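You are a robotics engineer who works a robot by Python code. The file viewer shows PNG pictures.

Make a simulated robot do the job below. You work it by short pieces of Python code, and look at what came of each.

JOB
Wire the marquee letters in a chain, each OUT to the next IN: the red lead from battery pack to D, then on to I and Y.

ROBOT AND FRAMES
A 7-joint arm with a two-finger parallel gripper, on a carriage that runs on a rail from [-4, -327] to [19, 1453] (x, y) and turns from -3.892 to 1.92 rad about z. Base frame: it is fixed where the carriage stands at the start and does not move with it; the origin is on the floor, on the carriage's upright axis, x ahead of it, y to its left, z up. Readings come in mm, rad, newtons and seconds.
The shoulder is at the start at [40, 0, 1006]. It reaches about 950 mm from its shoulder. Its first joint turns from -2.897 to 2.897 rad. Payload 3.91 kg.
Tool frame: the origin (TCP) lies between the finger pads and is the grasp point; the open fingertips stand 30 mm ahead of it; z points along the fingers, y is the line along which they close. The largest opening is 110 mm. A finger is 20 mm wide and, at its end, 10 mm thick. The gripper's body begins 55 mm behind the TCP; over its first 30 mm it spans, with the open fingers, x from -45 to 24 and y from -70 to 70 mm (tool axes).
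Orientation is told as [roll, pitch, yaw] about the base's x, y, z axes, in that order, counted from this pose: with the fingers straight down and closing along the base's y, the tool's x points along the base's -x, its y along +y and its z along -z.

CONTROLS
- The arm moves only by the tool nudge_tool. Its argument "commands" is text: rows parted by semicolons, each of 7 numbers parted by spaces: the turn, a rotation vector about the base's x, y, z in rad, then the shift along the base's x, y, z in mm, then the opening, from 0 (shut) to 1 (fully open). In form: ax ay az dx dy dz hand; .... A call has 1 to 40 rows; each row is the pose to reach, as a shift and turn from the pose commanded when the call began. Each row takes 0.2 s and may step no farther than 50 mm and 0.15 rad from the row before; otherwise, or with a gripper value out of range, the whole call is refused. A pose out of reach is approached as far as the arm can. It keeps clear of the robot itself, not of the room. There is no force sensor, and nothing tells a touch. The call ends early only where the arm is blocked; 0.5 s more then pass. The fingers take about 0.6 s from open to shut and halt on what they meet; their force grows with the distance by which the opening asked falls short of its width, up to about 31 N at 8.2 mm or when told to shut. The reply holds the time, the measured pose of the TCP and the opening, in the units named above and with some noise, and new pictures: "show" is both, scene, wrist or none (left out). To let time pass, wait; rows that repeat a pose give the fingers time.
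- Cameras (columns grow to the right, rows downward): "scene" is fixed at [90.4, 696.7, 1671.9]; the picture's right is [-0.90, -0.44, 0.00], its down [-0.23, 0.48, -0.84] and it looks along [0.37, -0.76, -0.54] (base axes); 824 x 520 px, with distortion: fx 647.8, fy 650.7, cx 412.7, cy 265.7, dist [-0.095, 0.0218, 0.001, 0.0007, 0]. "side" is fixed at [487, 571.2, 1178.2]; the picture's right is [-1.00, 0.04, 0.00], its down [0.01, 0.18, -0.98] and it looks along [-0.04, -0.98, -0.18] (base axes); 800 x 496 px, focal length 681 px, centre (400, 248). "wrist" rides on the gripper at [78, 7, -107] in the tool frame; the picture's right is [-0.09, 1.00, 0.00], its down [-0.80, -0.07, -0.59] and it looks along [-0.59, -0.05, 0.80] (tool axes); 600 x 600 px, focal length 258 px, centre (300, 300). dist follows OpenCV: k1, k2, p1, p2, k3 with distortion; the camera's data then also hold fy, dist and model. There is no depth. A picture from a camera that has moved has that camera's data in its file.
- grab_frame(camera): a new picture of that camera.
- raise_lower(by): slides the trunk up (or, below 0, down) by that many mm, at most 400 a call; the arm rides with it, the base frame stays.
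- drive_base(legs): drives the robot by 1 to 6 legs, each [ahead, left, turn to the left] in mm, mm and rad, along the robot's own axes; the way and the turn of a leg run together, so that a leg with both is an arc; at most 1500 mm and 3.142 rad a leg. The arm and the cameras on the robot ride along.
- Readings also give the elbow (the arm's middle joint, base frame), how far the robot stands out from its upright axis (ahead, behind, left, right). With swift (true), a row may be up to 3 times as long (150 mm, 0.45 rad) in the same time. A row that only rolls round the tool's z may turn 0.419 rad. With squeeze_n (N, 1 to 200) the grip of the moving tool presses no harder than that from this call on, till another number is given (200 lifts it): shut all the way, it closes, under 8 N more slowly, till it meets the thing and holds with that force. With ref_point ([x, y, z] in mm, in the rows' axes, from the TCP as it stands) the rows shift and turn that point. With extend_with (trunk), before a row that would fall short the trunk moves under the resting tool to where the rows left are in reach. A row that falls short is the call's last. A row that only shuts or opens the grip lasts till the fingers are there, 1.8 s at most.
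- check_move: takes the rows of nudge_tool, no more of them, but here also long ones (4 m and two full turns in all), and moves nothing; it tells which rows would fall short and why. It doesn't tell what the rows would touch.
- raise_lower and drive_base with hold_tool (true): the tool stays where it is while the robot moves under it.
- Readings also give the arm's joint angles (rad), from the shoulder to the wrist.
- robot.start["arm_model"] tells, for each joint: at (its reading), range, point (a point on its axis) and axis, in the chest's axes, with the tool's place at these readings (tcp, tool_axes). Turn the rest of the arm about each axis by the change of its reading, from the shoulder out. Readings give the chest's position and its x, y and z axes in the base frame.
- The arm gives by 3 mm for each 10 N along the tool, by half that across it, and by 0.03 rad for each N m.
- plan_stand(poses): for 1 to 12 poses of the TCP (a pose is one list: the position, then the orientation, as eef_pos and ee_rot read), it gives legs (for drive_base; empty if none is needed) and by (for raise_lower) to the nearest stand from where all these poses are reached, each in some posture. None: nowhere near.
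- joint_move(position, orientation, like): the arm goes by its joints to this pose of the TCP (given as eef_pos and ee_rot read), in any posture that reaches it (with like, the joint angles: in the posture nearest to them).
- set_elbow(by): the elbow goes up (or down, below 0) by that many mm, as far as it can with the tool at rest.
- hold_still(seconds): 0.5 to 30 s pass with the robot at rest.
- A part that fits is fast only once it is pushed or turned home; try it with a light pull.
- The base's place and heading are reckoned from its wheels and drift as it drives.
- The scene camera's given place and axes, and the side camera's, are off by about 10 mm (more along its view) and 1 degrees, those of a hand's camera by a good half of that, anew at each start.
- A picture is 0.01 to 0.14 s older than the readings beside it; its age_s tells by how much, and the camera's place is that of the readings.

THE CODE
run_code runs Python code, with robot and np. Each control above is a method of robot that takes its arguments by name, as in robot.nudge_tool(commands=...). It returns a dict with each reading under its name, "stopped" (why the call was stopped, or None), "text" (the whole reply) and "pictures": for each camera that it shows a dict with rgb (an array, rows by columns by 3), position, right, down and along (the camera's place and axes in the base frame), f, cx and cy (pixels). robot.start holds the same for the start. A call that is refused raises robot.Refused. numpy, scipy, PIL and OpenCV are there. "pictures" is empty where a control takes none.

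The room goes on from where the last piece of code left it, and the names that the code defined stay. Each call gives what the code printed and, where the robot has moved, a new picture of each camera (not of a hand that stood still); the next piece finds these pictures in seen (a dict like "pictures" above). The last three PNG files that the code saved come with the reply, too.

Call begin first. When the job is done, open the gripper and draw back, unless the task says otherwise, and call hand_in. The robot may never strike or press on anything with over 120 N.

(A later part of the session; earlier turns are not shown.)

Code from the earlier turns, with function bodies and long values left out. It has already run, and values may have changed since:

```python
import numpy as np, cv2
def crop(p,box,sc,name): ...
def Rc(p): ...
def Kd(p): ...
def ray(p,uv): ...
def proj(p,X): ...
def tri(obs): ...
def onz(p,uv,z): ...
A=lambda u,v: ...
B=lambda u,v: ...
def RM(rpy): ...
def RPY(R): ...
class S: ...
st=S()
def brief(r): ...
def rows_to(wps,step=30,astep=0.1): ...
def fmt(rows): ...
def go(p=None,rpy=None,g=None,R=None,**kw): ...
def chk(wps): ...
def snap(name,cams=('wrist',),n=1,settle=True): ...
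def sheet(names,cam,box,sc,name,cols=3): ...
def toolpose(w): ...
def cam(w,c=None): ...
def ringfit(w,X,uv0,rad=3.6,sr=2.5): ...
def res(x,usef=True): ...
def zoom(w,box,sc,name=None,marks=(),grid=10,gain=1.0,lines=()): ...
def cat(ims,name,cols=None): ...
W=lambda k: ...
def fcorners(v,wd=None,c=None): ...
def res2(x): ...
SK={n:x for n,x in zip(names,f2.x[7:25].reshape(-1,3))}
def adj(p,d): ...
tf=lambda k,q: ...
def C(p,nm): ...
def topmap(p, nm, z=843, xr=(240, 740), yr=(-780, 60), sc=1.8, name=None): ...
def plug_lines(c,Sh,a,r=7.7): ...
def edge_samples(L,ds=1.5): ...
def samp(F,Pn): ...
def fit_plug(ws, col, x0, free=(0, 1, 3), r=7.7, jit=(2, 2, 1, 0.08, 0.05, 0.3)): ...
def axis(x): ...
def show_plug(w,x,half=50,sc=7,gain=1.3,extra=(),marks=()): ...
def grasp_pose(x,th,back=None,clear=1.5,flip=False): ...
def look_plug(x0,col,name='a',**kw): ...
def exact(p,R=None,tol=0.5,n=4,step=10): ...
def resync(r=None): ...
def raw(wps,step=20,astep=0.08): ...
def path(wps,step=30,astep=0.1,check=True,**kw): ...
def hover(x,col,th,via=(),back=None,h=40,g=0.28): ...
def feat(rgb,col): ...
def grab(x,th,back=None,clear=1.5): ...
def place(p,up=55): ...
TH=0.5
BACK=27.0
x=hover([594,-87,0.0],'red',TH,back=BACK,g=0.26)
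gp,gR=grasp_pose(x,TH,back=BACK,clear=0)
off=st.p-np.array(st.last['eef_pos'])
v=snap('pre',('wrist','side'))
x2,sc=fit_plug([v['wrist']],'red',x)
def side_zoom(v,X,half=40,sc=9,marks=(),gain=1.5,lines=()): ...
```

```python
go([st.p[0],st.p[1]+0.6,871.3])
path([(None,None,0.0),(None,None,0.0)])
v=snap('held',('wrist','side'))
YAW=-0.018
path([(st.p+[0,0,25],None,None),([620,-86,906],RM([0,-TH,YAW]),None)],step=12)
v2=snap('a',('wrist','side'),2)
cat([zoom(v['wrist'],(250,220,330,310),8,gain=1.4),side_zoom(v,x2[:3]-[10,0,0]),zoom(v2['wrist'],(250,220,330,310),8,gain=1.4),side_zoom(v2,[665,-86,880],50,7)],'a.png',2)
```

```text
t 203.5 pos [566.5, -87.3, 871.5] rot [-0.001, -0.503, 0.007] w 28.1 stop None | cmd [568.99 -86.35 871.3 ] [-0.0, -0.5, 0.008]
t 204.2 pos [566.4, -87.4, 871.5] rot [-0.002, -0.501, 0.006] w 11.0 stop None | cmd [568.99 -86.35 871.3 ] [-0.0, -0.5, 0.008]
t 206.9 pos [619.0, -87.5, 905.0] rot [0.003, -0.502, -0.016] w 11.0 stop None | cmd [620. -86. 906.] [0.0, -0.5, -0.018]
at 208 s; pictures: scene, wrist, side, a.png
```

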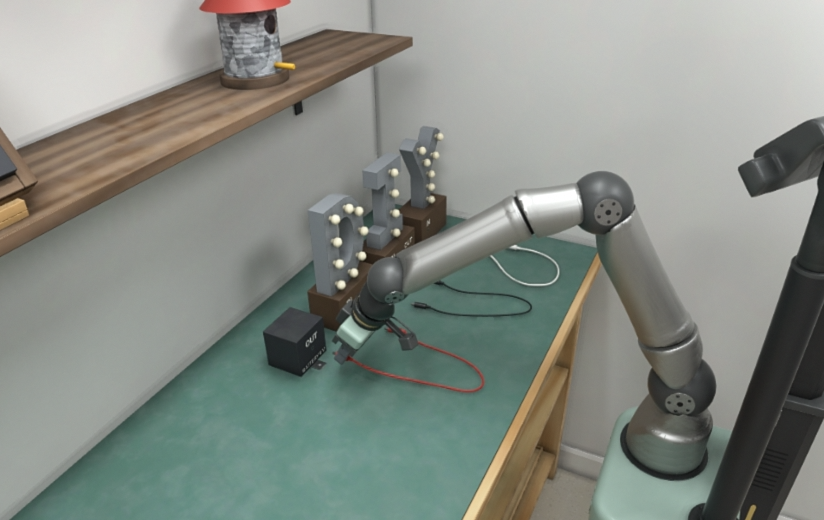

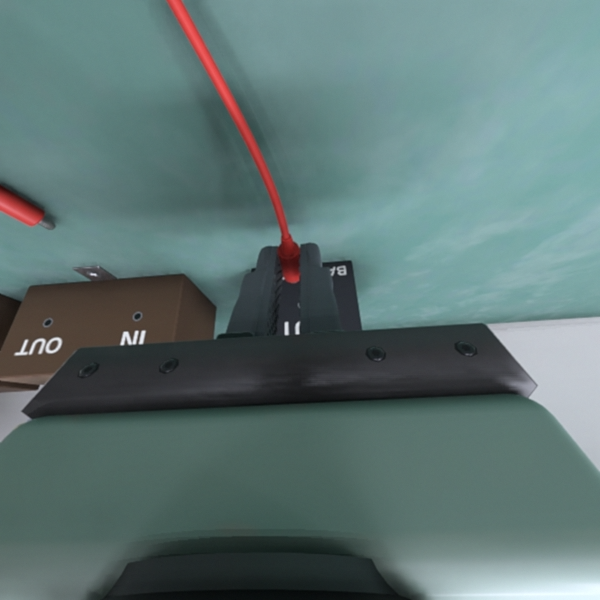

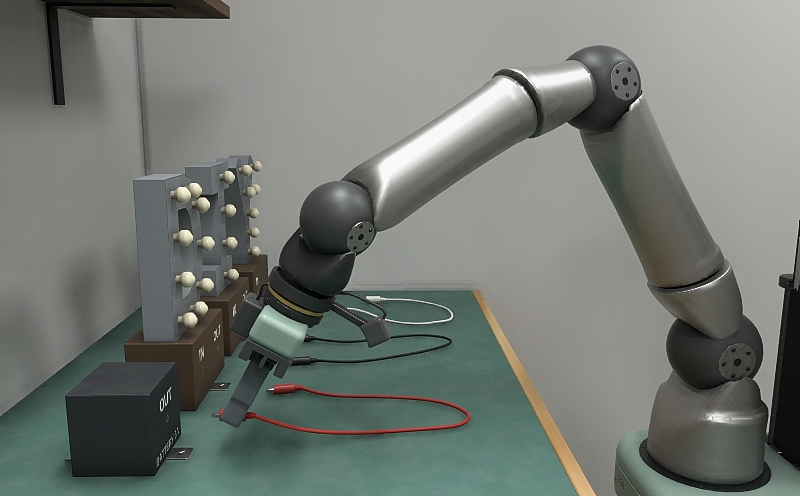

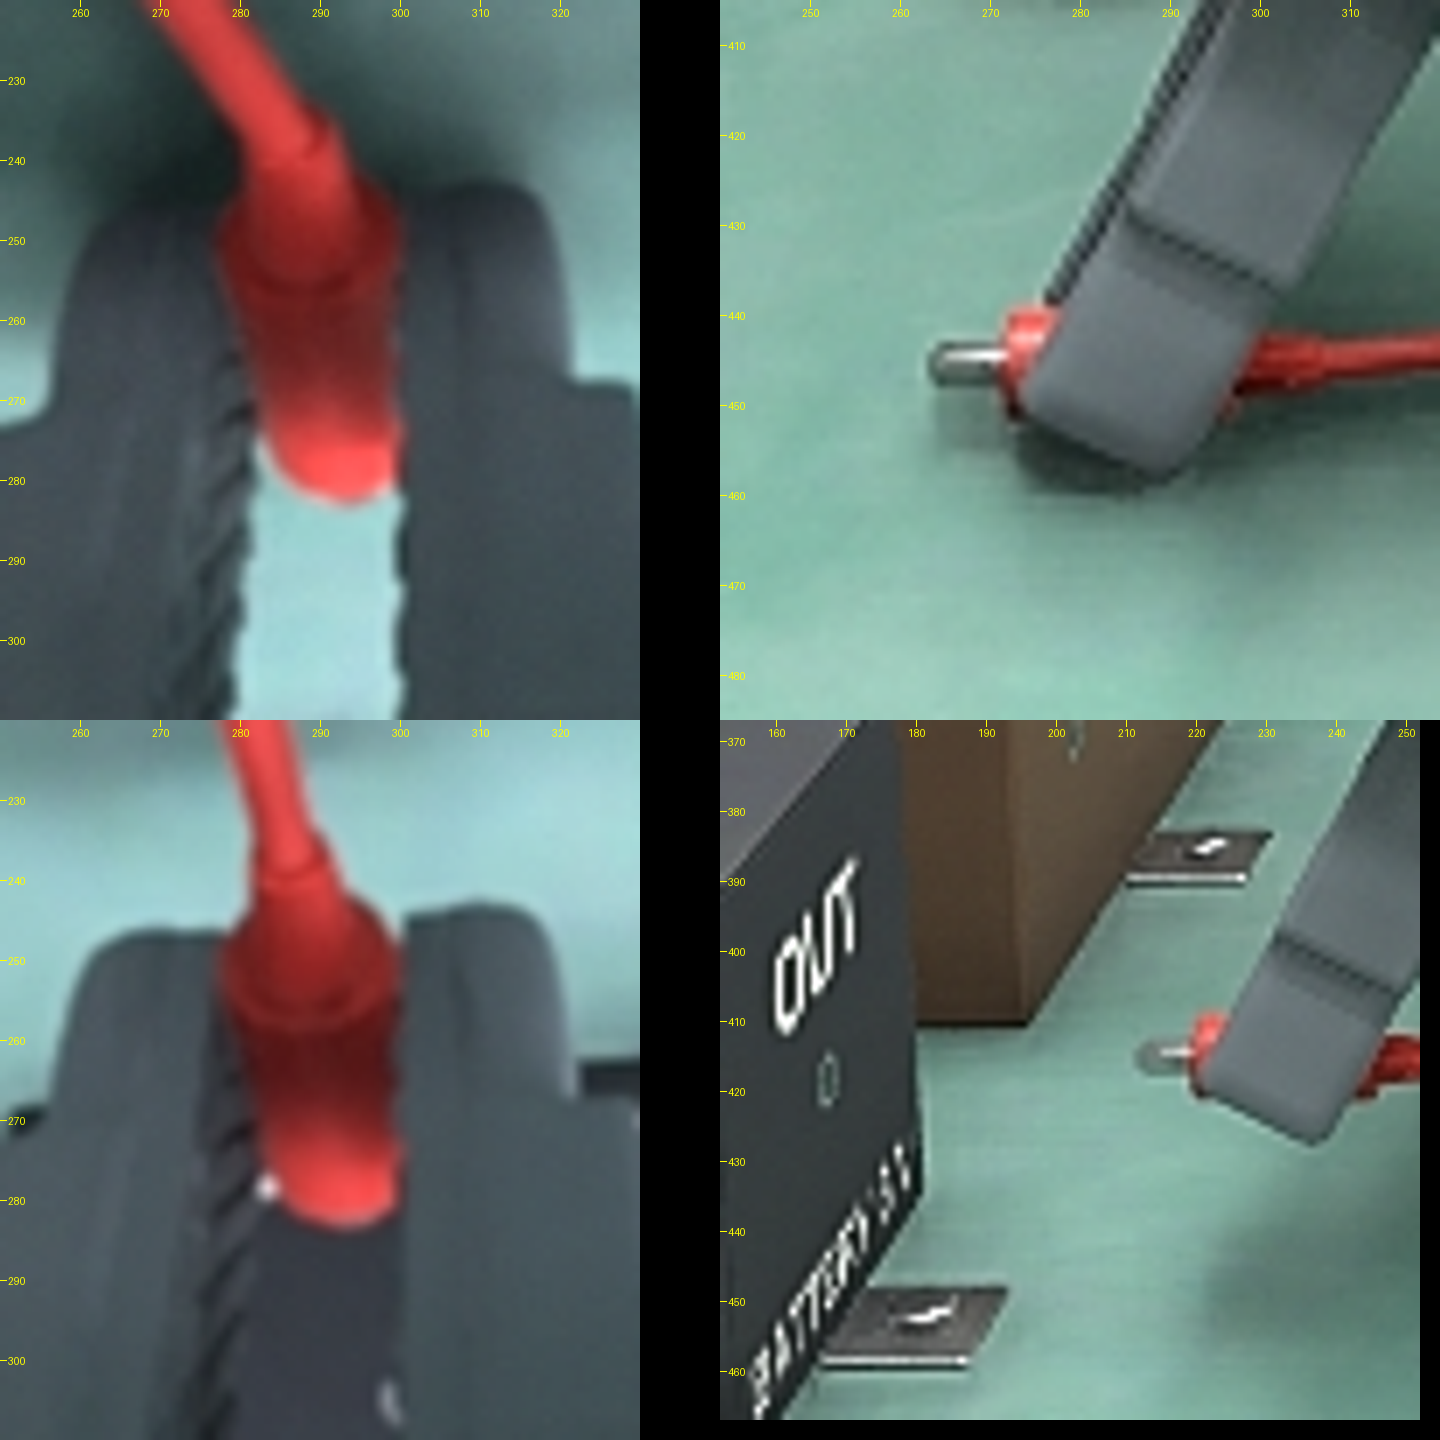

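```python
def ony(p,uv,y):
    o,d=ray(p,uv); return o+d*(y-o[1])/d[1]
cs=C(v2['side'],'side'); cw=cam(v2['wrist']); p,R=toolpose(v2['wrist'])
print('socket side',proj(cs,SK['B']),'wrist',proj(cw,SK['B']))
print('tip from side',ony(cs,(211.5,415.3),-87.5),'socket',ony(cs,(167.3,418.3),SK['B'][1]))
# plug in tool frame
a_t=RM([0,-TH,0]).T@np.array([1.,0,0]); up_t=RM([0,-TH,0]).T@np.array([0,0,1.])
def held_model(w,q):
    # q: along, side, up of the shoulder, pitch, yaw (in the levelled hand frame)
    p,R=toolpose(w); a=a_t*np.cos(q[3])+up_t*np.sin(q[3])+np.array([0,q[4] if len(q)>4 else 0,0]); a/=np.linalg.norm(a)
    return p+R@(a_t*q[0]+np.array([0,q[1],0])+up_t*q[2]),R@a
q=np.array([28.3,0,-24.6,0,0])
Sh,a=held_model(v2['wrist'],q); print(proj(cw,[Sh-26*a,Sh,Sh+9*a]),Sh+9*a)
zoom(v2['wrist'],(260,225,320,310),12,'a.png',gain=1.6,lines=[(L,'yellow') for L in plug_lines(cw,Sh,a,5.8)],marks=[proj(cw,SK['B'])]);
```

```text
socket side [167.02 418.73] wrist [303.7  304.45]
tip from side [655.46 -87.5  881.78] socket [700.72 -86.35 879.83]
[[288.4  249.25]
 [293.21 273.4 ]
 [294.57 280.21]] [656.46 -88.87 880.66]
at 208 s; pictures: a.png
```

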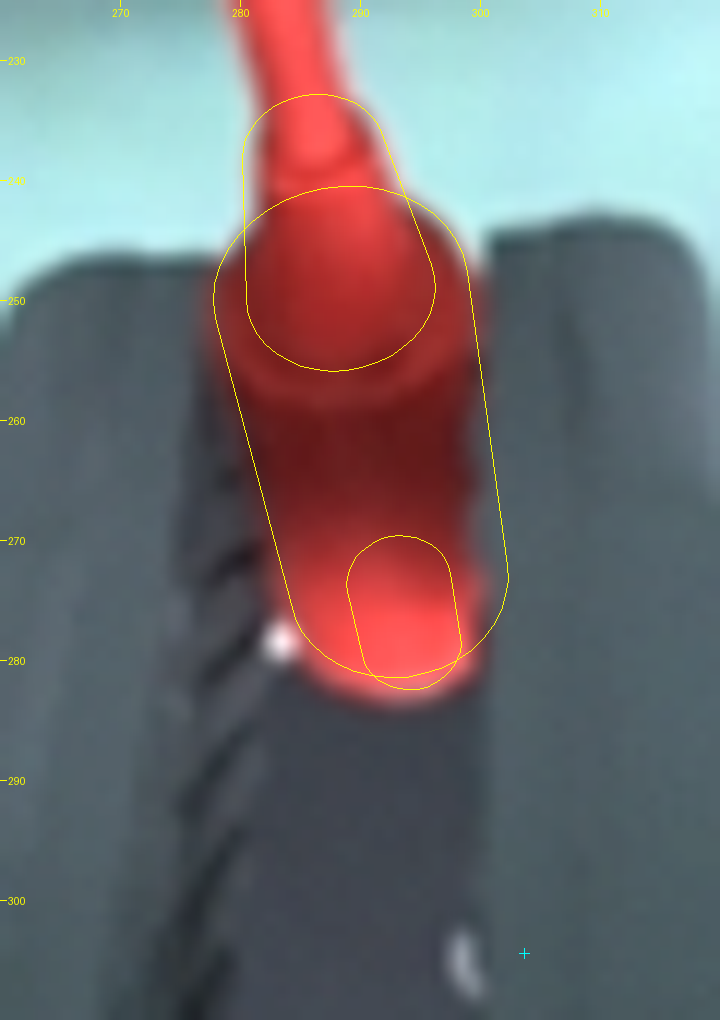

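```python
q=np.array([28.0,-0.15,-23.8,0,0]); NRM=np.array([np.cos(YAW),np.sin(YAW),0]); LAT=np.array([-np.sin(YAW),np.cos(YAW),0]); UP=np.array([0,0,1.])
def ring_masked(w,X,sr=4.0,rad=3.65):
    c=cam(w); t=np.linspace(0,2*np.pi,64,endpoint=False); u0=proj(c,X)
    off=lambda r:proj(c,X+r*(np.outer(np.cos(t),LAT)+np.outer(np.sin(t),UP)))-u0
    im=w['rgb'][...,2].astype(float)*0.5+w['rgb'][...,1]*0.5
    o1,o2,o3=off(rad),off(rad*0.6),off(rad*1.4)
    Sh,a=held_model(w,q); H=plug_lines(c,Sh,a,6.0); fr=proj(c,Sh)
    def vis(P_): return (P_[:,0]<298.8)&(P_[:,0]>283)&(((P_[:,0]-fr[0])/10.5)**2+((P_[:,1]-fr[1])/10.0)**2>1)&(P_[:,1]>fr[1])
    best=(-1e9,None,0)
    cen=u0
    for r_,n_ in((sr,33),(0.3,7)):
        g=np.linspace(-r_,r_,n_)
        for du in g:
            for dv in g:
                u=cen+[du,dv]; m=vis(o1+u)&vis(o2+u)&vis(o3+u)
                if m.sum()<6: continue
                s_=(samp(im,o1[m]+u)-0.5*samp(im,o2[m]+u)-0.5*samp(im,o3[m]+u)).sum()/np.sqrt(m.sum()+10)
                if s_>best[0]: best=(s_,u,m.sum())
        cen=best[1]
    return best[1],best[0],best[2],o1+best[1]
def align_look(sk,name='a',n=2,dx=None):
    v=snap(name,('wrist','side'),n); w=v['wrist']; c=cam(w); Sh,a=held_model(w,q); tip=Sh+9*a
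    u,sc,m,L=ring_masked(w,SK[sk]); o,d=ray(c,u); Xs=o+d*((SK[sk]-o)@NRM)/(d@NRM)
    e=Xs-tip; print('wrist: ring',u,'pred',proj(c,SK[sk]),'sc %.0f n %d'%(sc,m),'| socket-tip along %.2f lat %.2f up %.2f'%(e@NRM,e@LAT,e@UP),'| TCP',v['p'])
    i1=zoom(w,(265,255,320,310),13,gain=1.8,lines=[(L_,'yellow') for L_ in plug_lines(c,Sh,a,5.8)[:1]]+[(np.vstack([L,L[:1]]),'cyan')],marks=[(*proj(c,tip),'yellow'),u],grid=5)
    cs=C(v['side'],'side'); us=proj(cs,SK[sk]); b=(int(us[0]-12),int(us[1]-20),int(us[0]+38),int(us[1]+20))
    i2=zoom(v['side'],b,18,gain=1.8,grid=5,marks=[us,(*proj(cs,tip),'yellow')])
    cat([i1,i2],'a.png'); v['e']=np.array([e@NRM,e@LAT,e@UP]); return v
def rel(al=0,lat=0,up=0,step=6,**kw): return go(st.p+al*NRM+lat*LAT+up*UP,step=step,**kw)
Sh,a=held_model(v2['wrist'],q); e=SK['B']+[0,-0.6,0]-(Sh+9*a); print(e)
go(st.p+e-9*NRM,step=8)
v=align_look('B')
```

```text
[44.89  2.06 -2.06]
t 211.0 pos [654.5, -84.8, 903.2] rot [0.001, -0.501, -0.018] w 11.0 stop None | cmd [655.89 -83.78 903.94] [0.0, -0.5, -0.018]
wrist: ring [294.67 286.21] pred [294.92 288.36] sc 190 n 27 | socket-tip along 9.00 lat -0.61 up -0.83 | TCP [654.4 -84.8 903.3]
at 212 s; pictures: scene, wrist, side, a.png
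```

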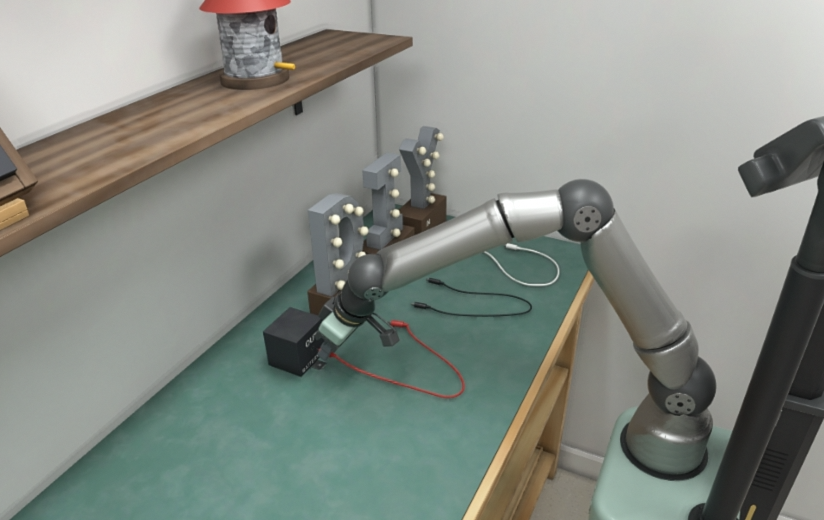

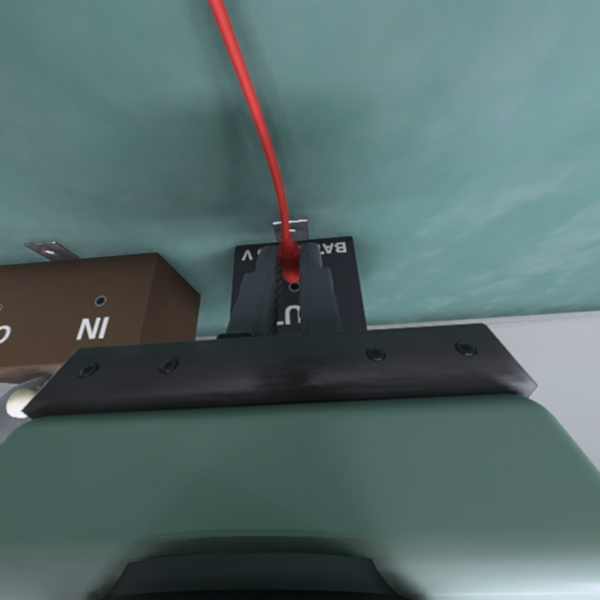

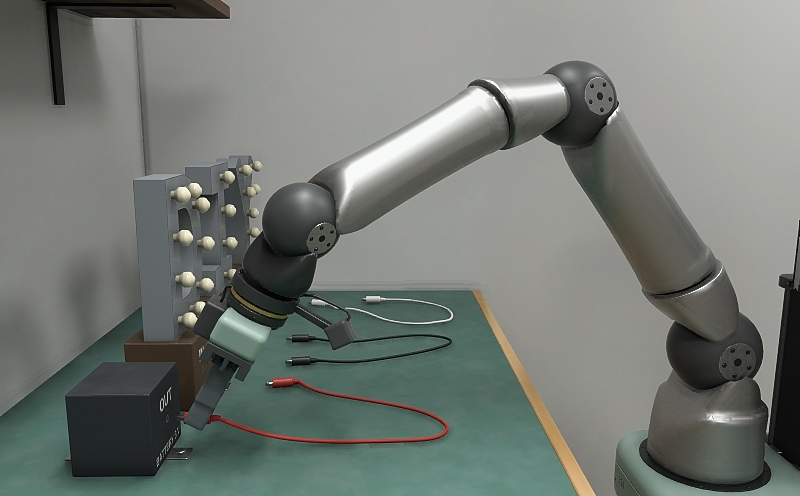

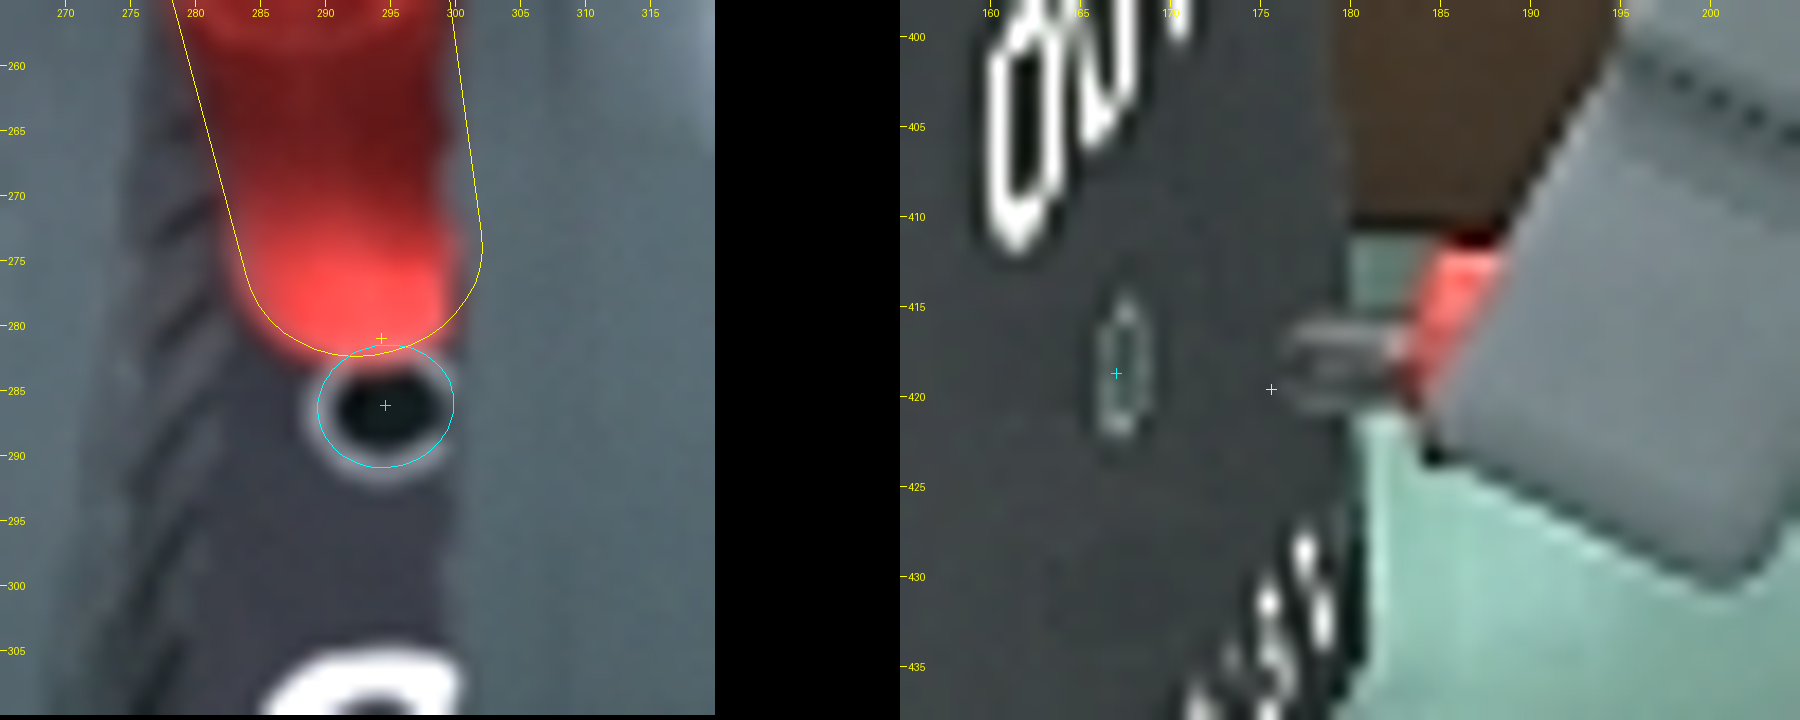

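```python
rel(6,-0.5,-0.5,step=3)
v=align_look('B')
```

```text
t 212.5 pos [660.0, -85.1, 903.0] rot [0.002, -0.5, -0.017] w 11.0 stop None | cmd [661.88 -84.38 903.44] [0.0, -0.5, -0.018]
wrist: ring [294.92 283.72] pred [296.92 282.72] sc 149 n 21 | socket-tip along 4.36 lat -0.01 up -0.31 | TCP [659.9 -85.4 903.2]
at 213 s; pictures: scene, wrist, side, a.png
```

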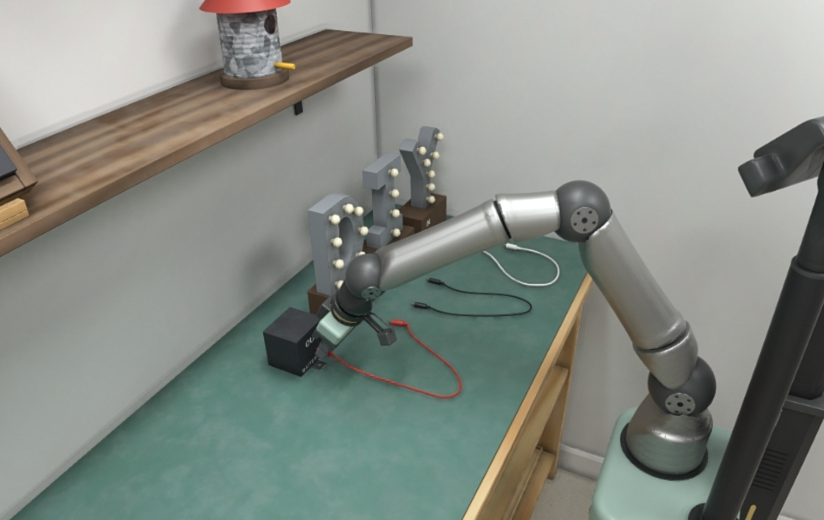

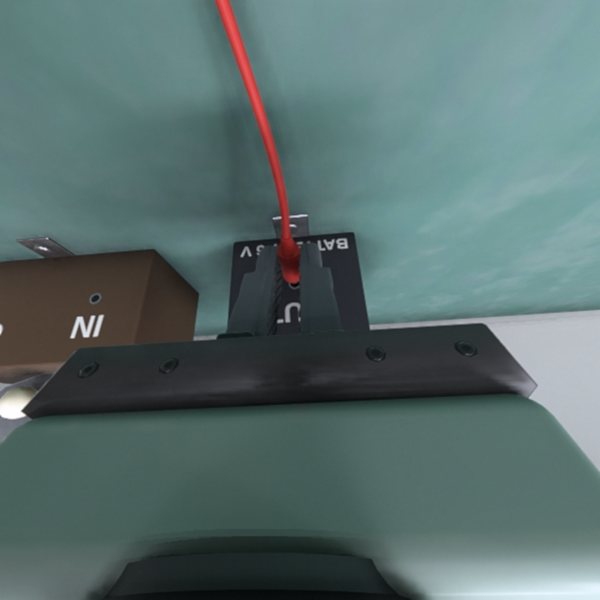

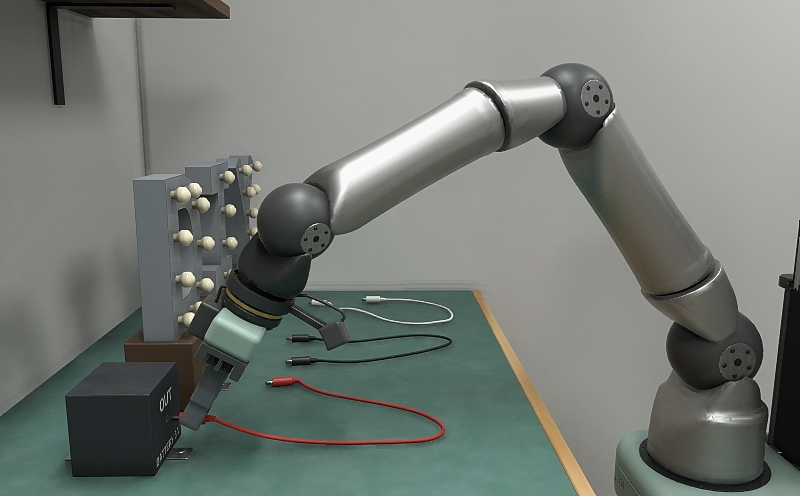

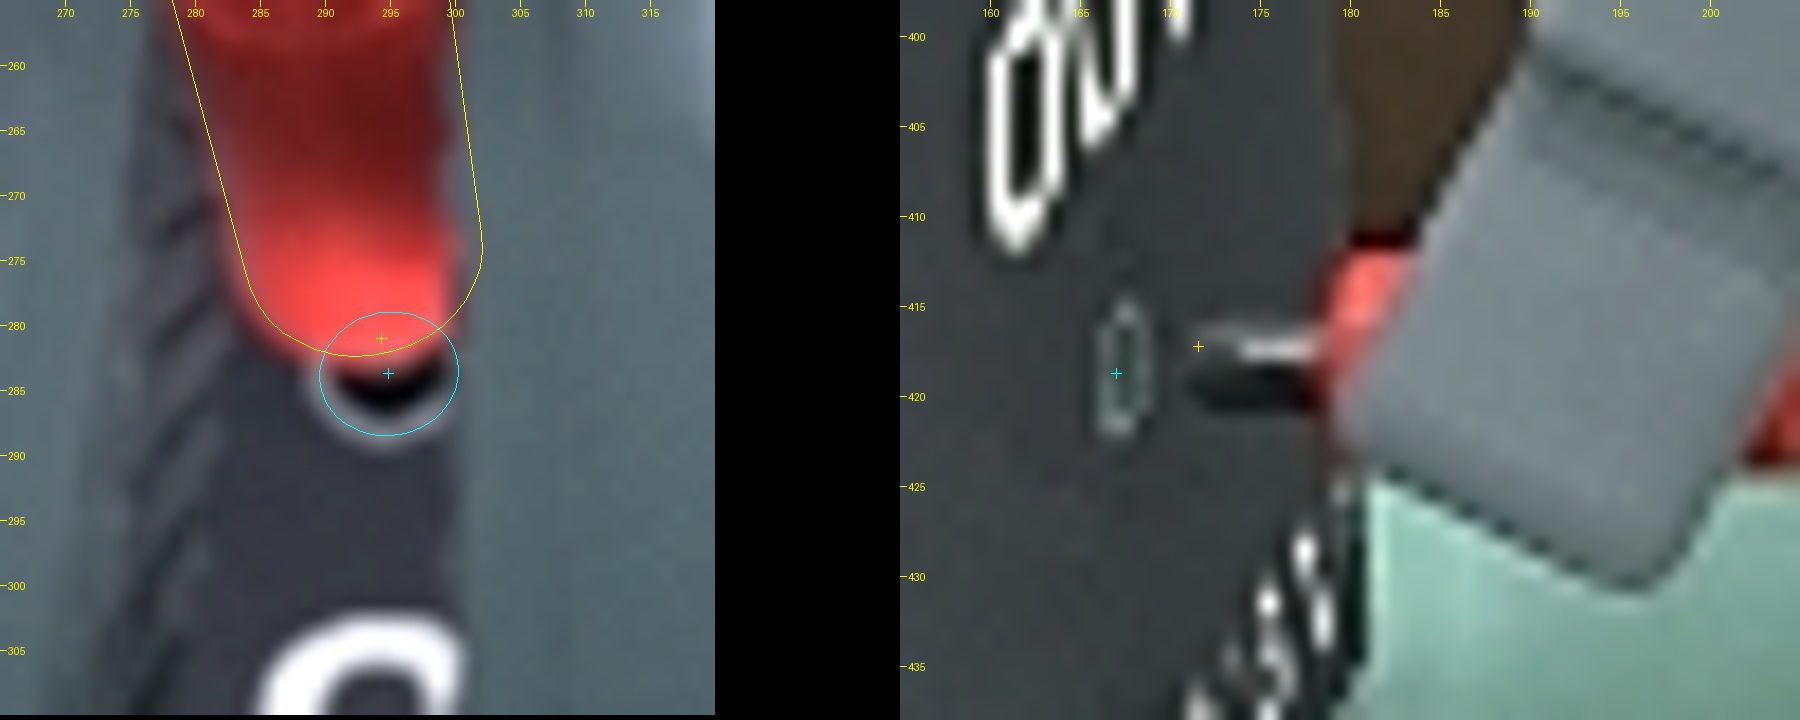

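```python
def push(total,stepmm=2.0,lagmax=3.0,up=0):
    p0=np.array(st.last['eef_pos']); c0=st.p.copy(); done=0
    while done<total-1e-6:
        d=min(stepmm,total-done); done+=d
        r=rel(d,0,up*d/total,quiet=True); m=np.array(r['eef_pos'])-p0
        print('cmd %.1f got along %.1f lat %.1f up %.1f'%(done,m@NRM,m@LAT,m[2]),r['ee_rot'],r['gripper_width'])
        if done-m@NRM>lagmax: print('lag'); break
push(10,2.0,up=-0.2)
v=align_look('B')
```

```text
cmd 2.0 got along 3.7 lat -0.1 up 0.7 [0.004, -0.5, -0.017] 11.0
cmd 4.0 got along 5.2 lat -0.3 up -0.1 [0.004, -0.498, -0.017] 11.0
cmd 6.0 got along 6.1 lat -0.3 up -0.3 [0.004, -0.498, -0.017] 11.0
cmd 8.0 got along 7.8 lat -0.1 up -0.3 [0.002, -0.494, -0.019] 11.0
cmd 10.0 got along 9.2 lat -0.8 up 0.1 [0.0, -0.492, -0.019] 11.0
wrist: ring [291.54 281.77] pred [293.99 278.32] sc 5 n 16 | socket-tip along -4.65 lat -1.43 up 2.95 | TCP [669.2 -86.3 903.3]
at 216 s; pictures: scene, wrist, side, a.png
```

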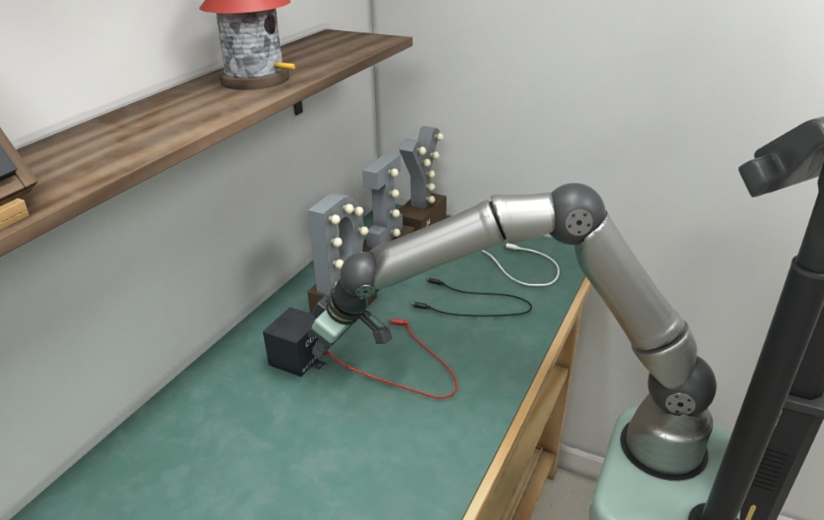

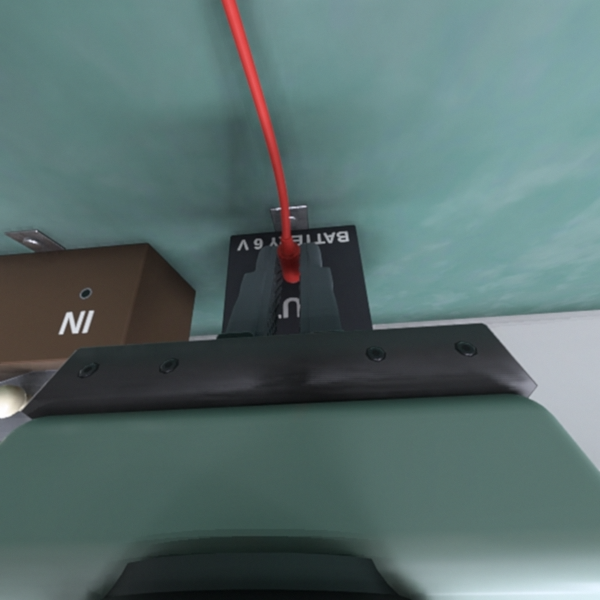

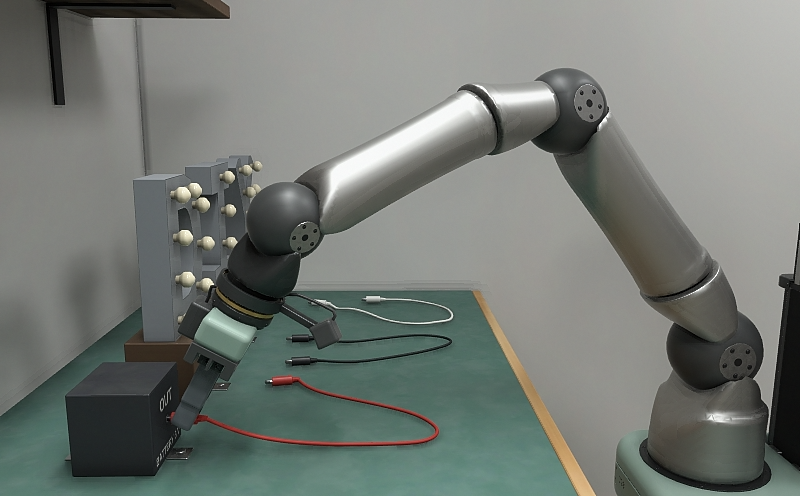

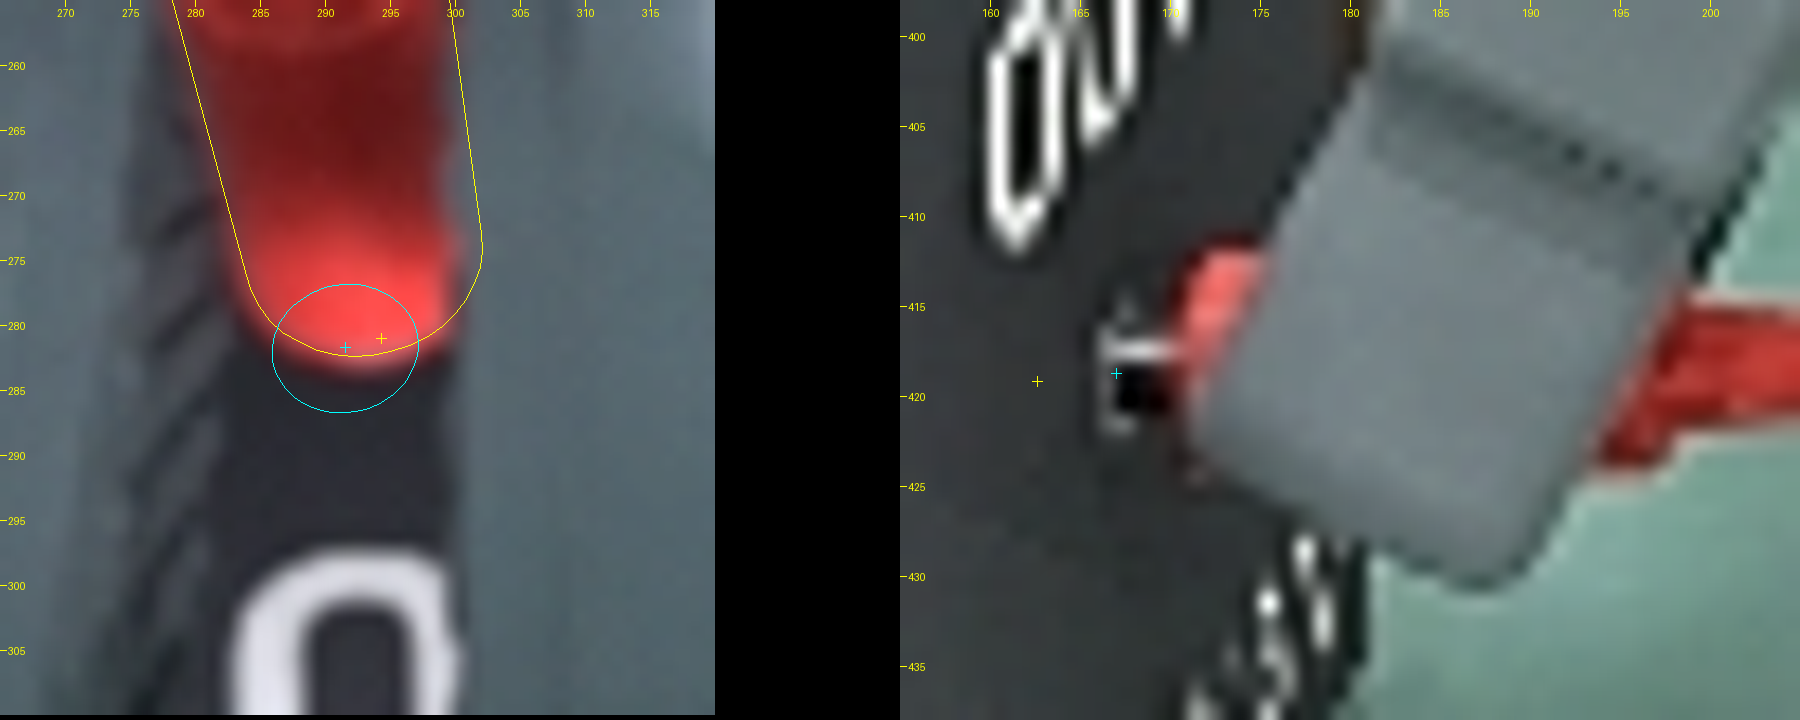

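```python
push(9,1.5,lagmax=3.0)
v=align_look('B')
```

```text
cmd 1.5 got along 1.0 lat 0.8 up -0.2 [0.0, -0.491, -0.019] 11.0
cmd 3.0 got along 1.3 lat 0.8 up -0.2 [0.0, -0.491, -0.019] 11.0
cmd 4.5 got along 2.8 lat 1.2 up -0.7 [0.0, -0.493, -0.019] 11.0
cmd 6.0 got along 4.0 lat 0.8 up -0.1 [0.0, -0.493, -0.019] 11.0
cmd 7.5 got along 4.1 lat 0.8 up -0.1 [-0.001, -0.49, -0.019] 11.0
lag
Traceback (most recent call last):
  File "code39", line 3, in <module>
    v=align_look('B')
  File "code36", line 24, in align_look
    u,sc,m,L=ring_masked(w,SK[sk]); o,d=ray(c,u); Xs=o+d*((SK[sk]-o)@NRM)/(d@NRM)
             ~~~~~~~~~~~^^^^^^^^^^
  File "code36", line 16, in ring_masked
    u=cen+[du,dv]; m=vis(o1+u)&vis(o2+u)&vis(o3+u)
      ~~~^~~~~~~~
TypeError: unsupported operand type(s) for +: 'NoneType' and 'list'
at 219 s; pictures: scene, wrist, side
```

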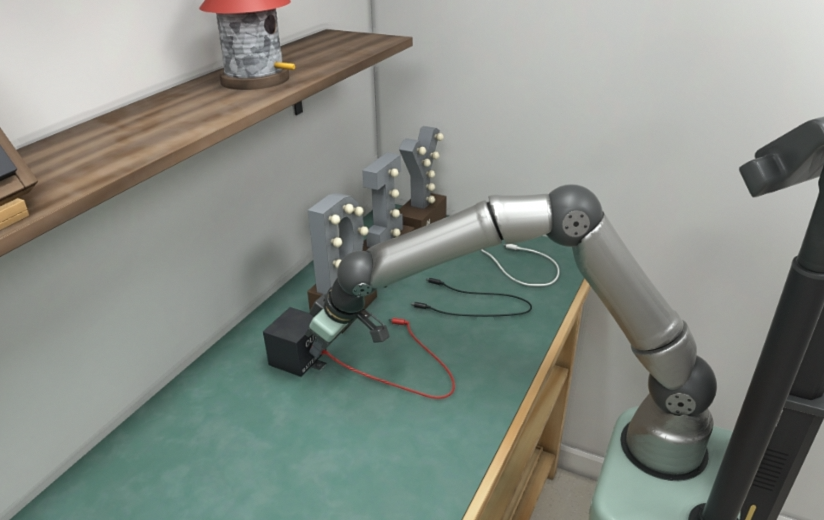

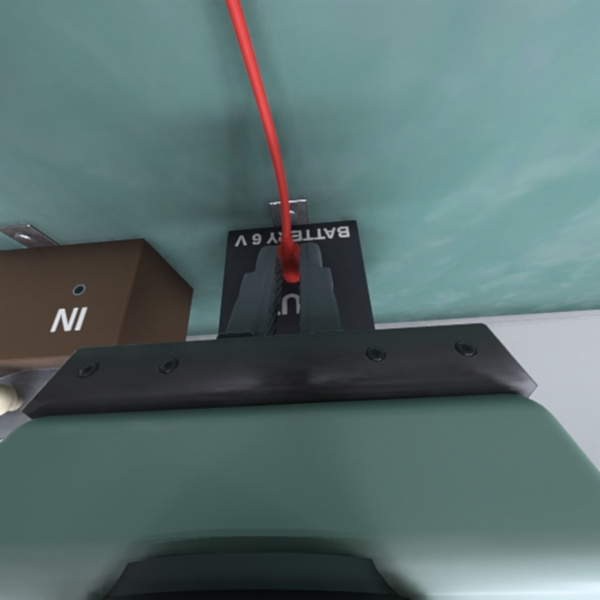

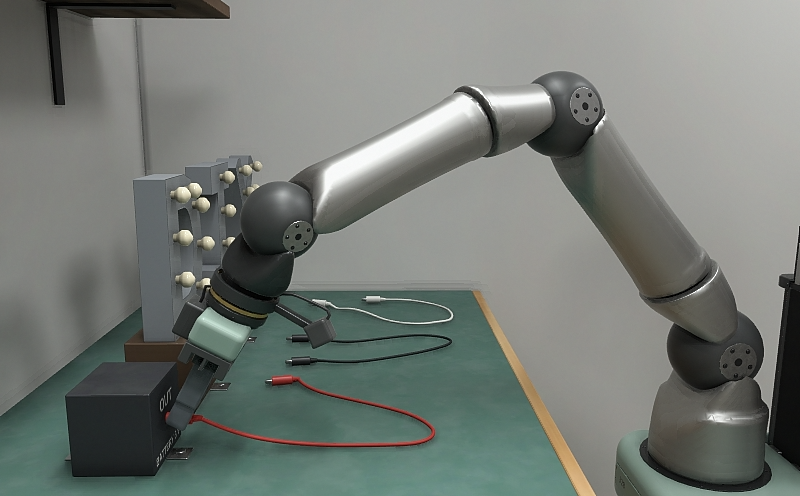

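```python
def seat_look(sk,name='a',n=2,save='a.png'):
    v=snap(name,('wrist','side'),n); w=v['wrist']; c=cam(w); Sh,a=held_model(w,q)
    i1=zoom(w,(255,230,330,310),9,gain=1.8,lines=[(L_,'yellow') for L_ in plug_lines(c,Sh,a,5.8)[:1]],grid=5)
    cs=C(v['side'],'side'); us=proj(cs,SK[sk]); b=(int(us[0]-12),int(us[1]-20),int(us[0]+38),int(us[1]+20))
    i2=zoom(v['side'],b,18,gain=1.8,grid=5,marks=[us]); cat([i1,i2],save); print('TCP',v['p'],'cmd',st.p); return v
push(1.5,1.5)
v=seat_look('B')
```

```text
cmd 1.5 got along 0.0 lat 0.0 up 0.1 [0.0, -0.488, -0.017] 11.0
TCP [673.3 -85.6 903.3] cmd [680.88 -84.73 903.24]
at 220 s; pictures: scene, wrist, side, a.png
```

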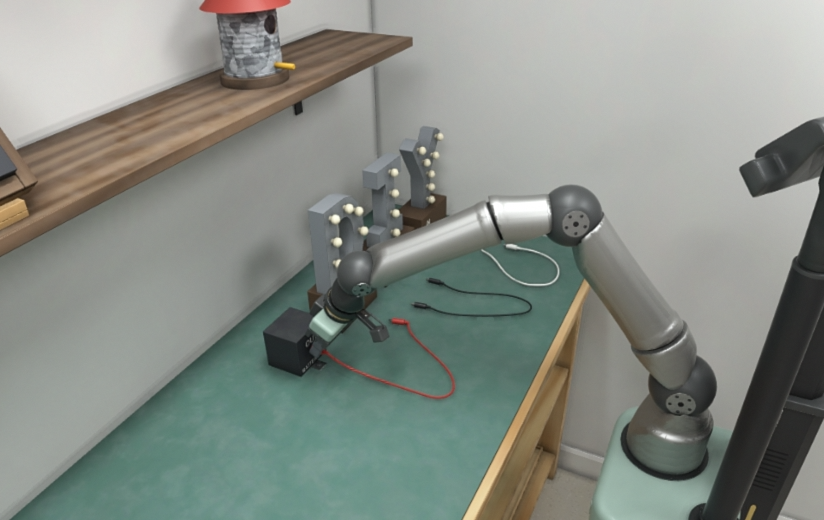

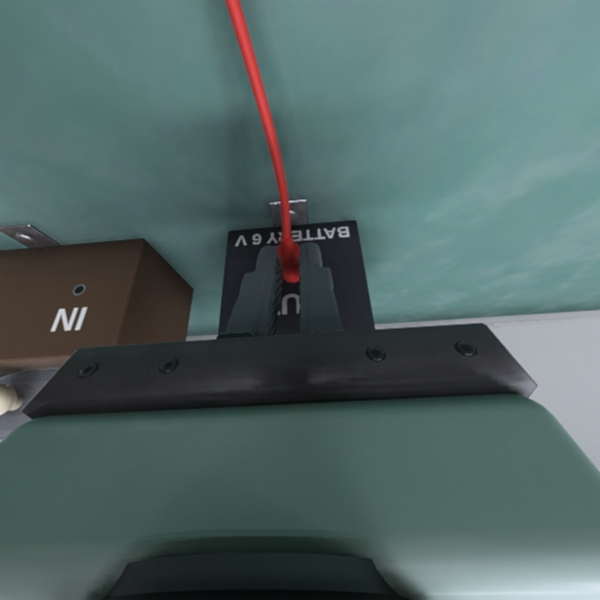

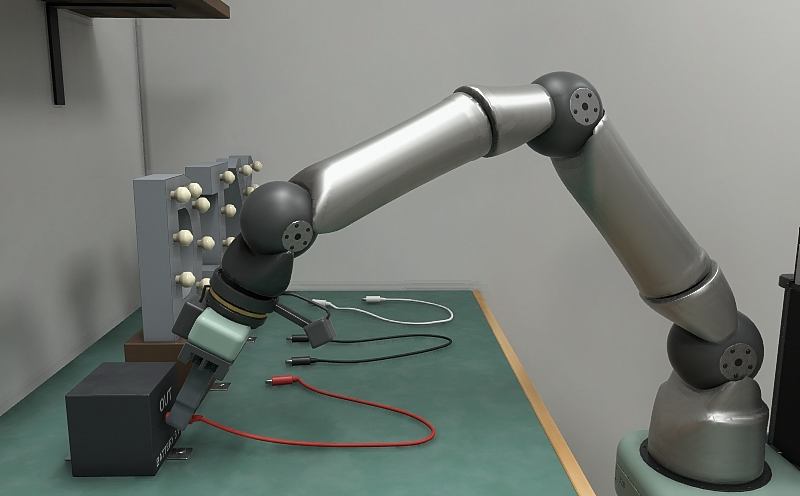

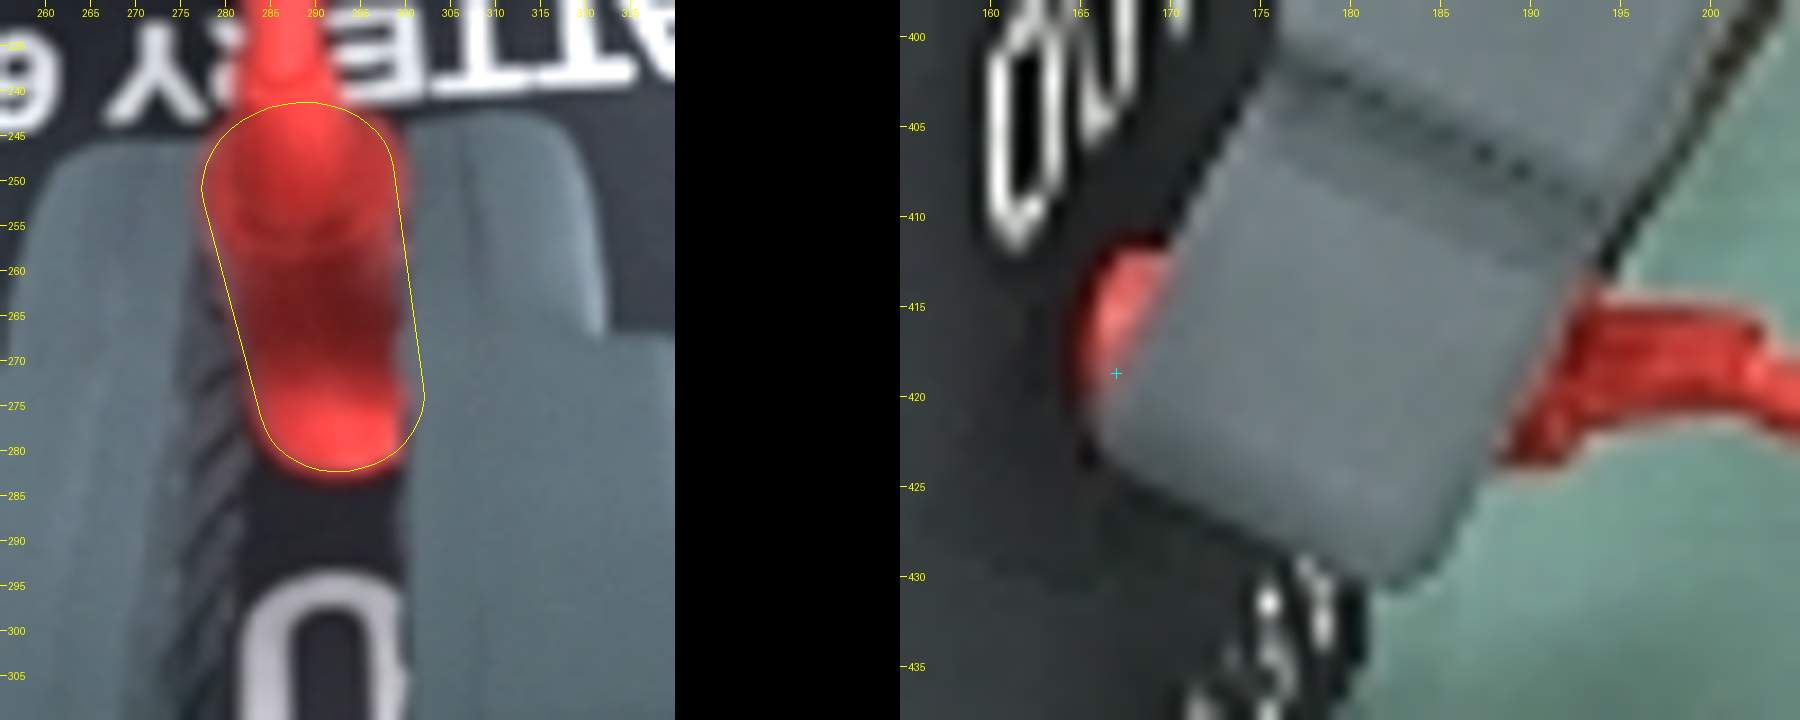

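```python
def unload():
    m=np.array(st.last['eef_pos']); lag=(st.p-m)@NRM; rel(-(lag-2.0),step=3)
unload()
r=path([(None,None,0.0),(None,None,0.0)],squeeze_n=1.2)
v0=seat_look('B','s0',save='a.png')
rel(-3.5,step=1)
v1=seat_look('B','s1',save='b.png')
```

```text
t 220.4 pos [673.1, -85.6, 903.0] rot [0.002, -0.495, -0.02] w 11.0 stop None | cmd [675.32 -84.63 903.24] [0.0, -0.5, -0.018]
t 221.2 pos [673.2, -85.5, 903.1] rot [-0.004, -0.498, -0.019] w 11.9 stop None | cmd [675.32 -84.63 903.24] [0.0, -0.5, -0.018]
TCP [673.2 -85.4 903.1] cmd [675.32 -84.63 903.24]
t 223.3 pos [672.0, -86.0, 904.1] rot [0.006, -0.505, -0.021] w 12.0 stop None | cmd [671.82 -84.56 903.24] [0.0, -0.5, -0.018]
TCP [672.  -86.  904.1] cmd [671.82 -84.56 903.24]
at 224 s; pictures: scene, wrist, side, a.png, b.png
```

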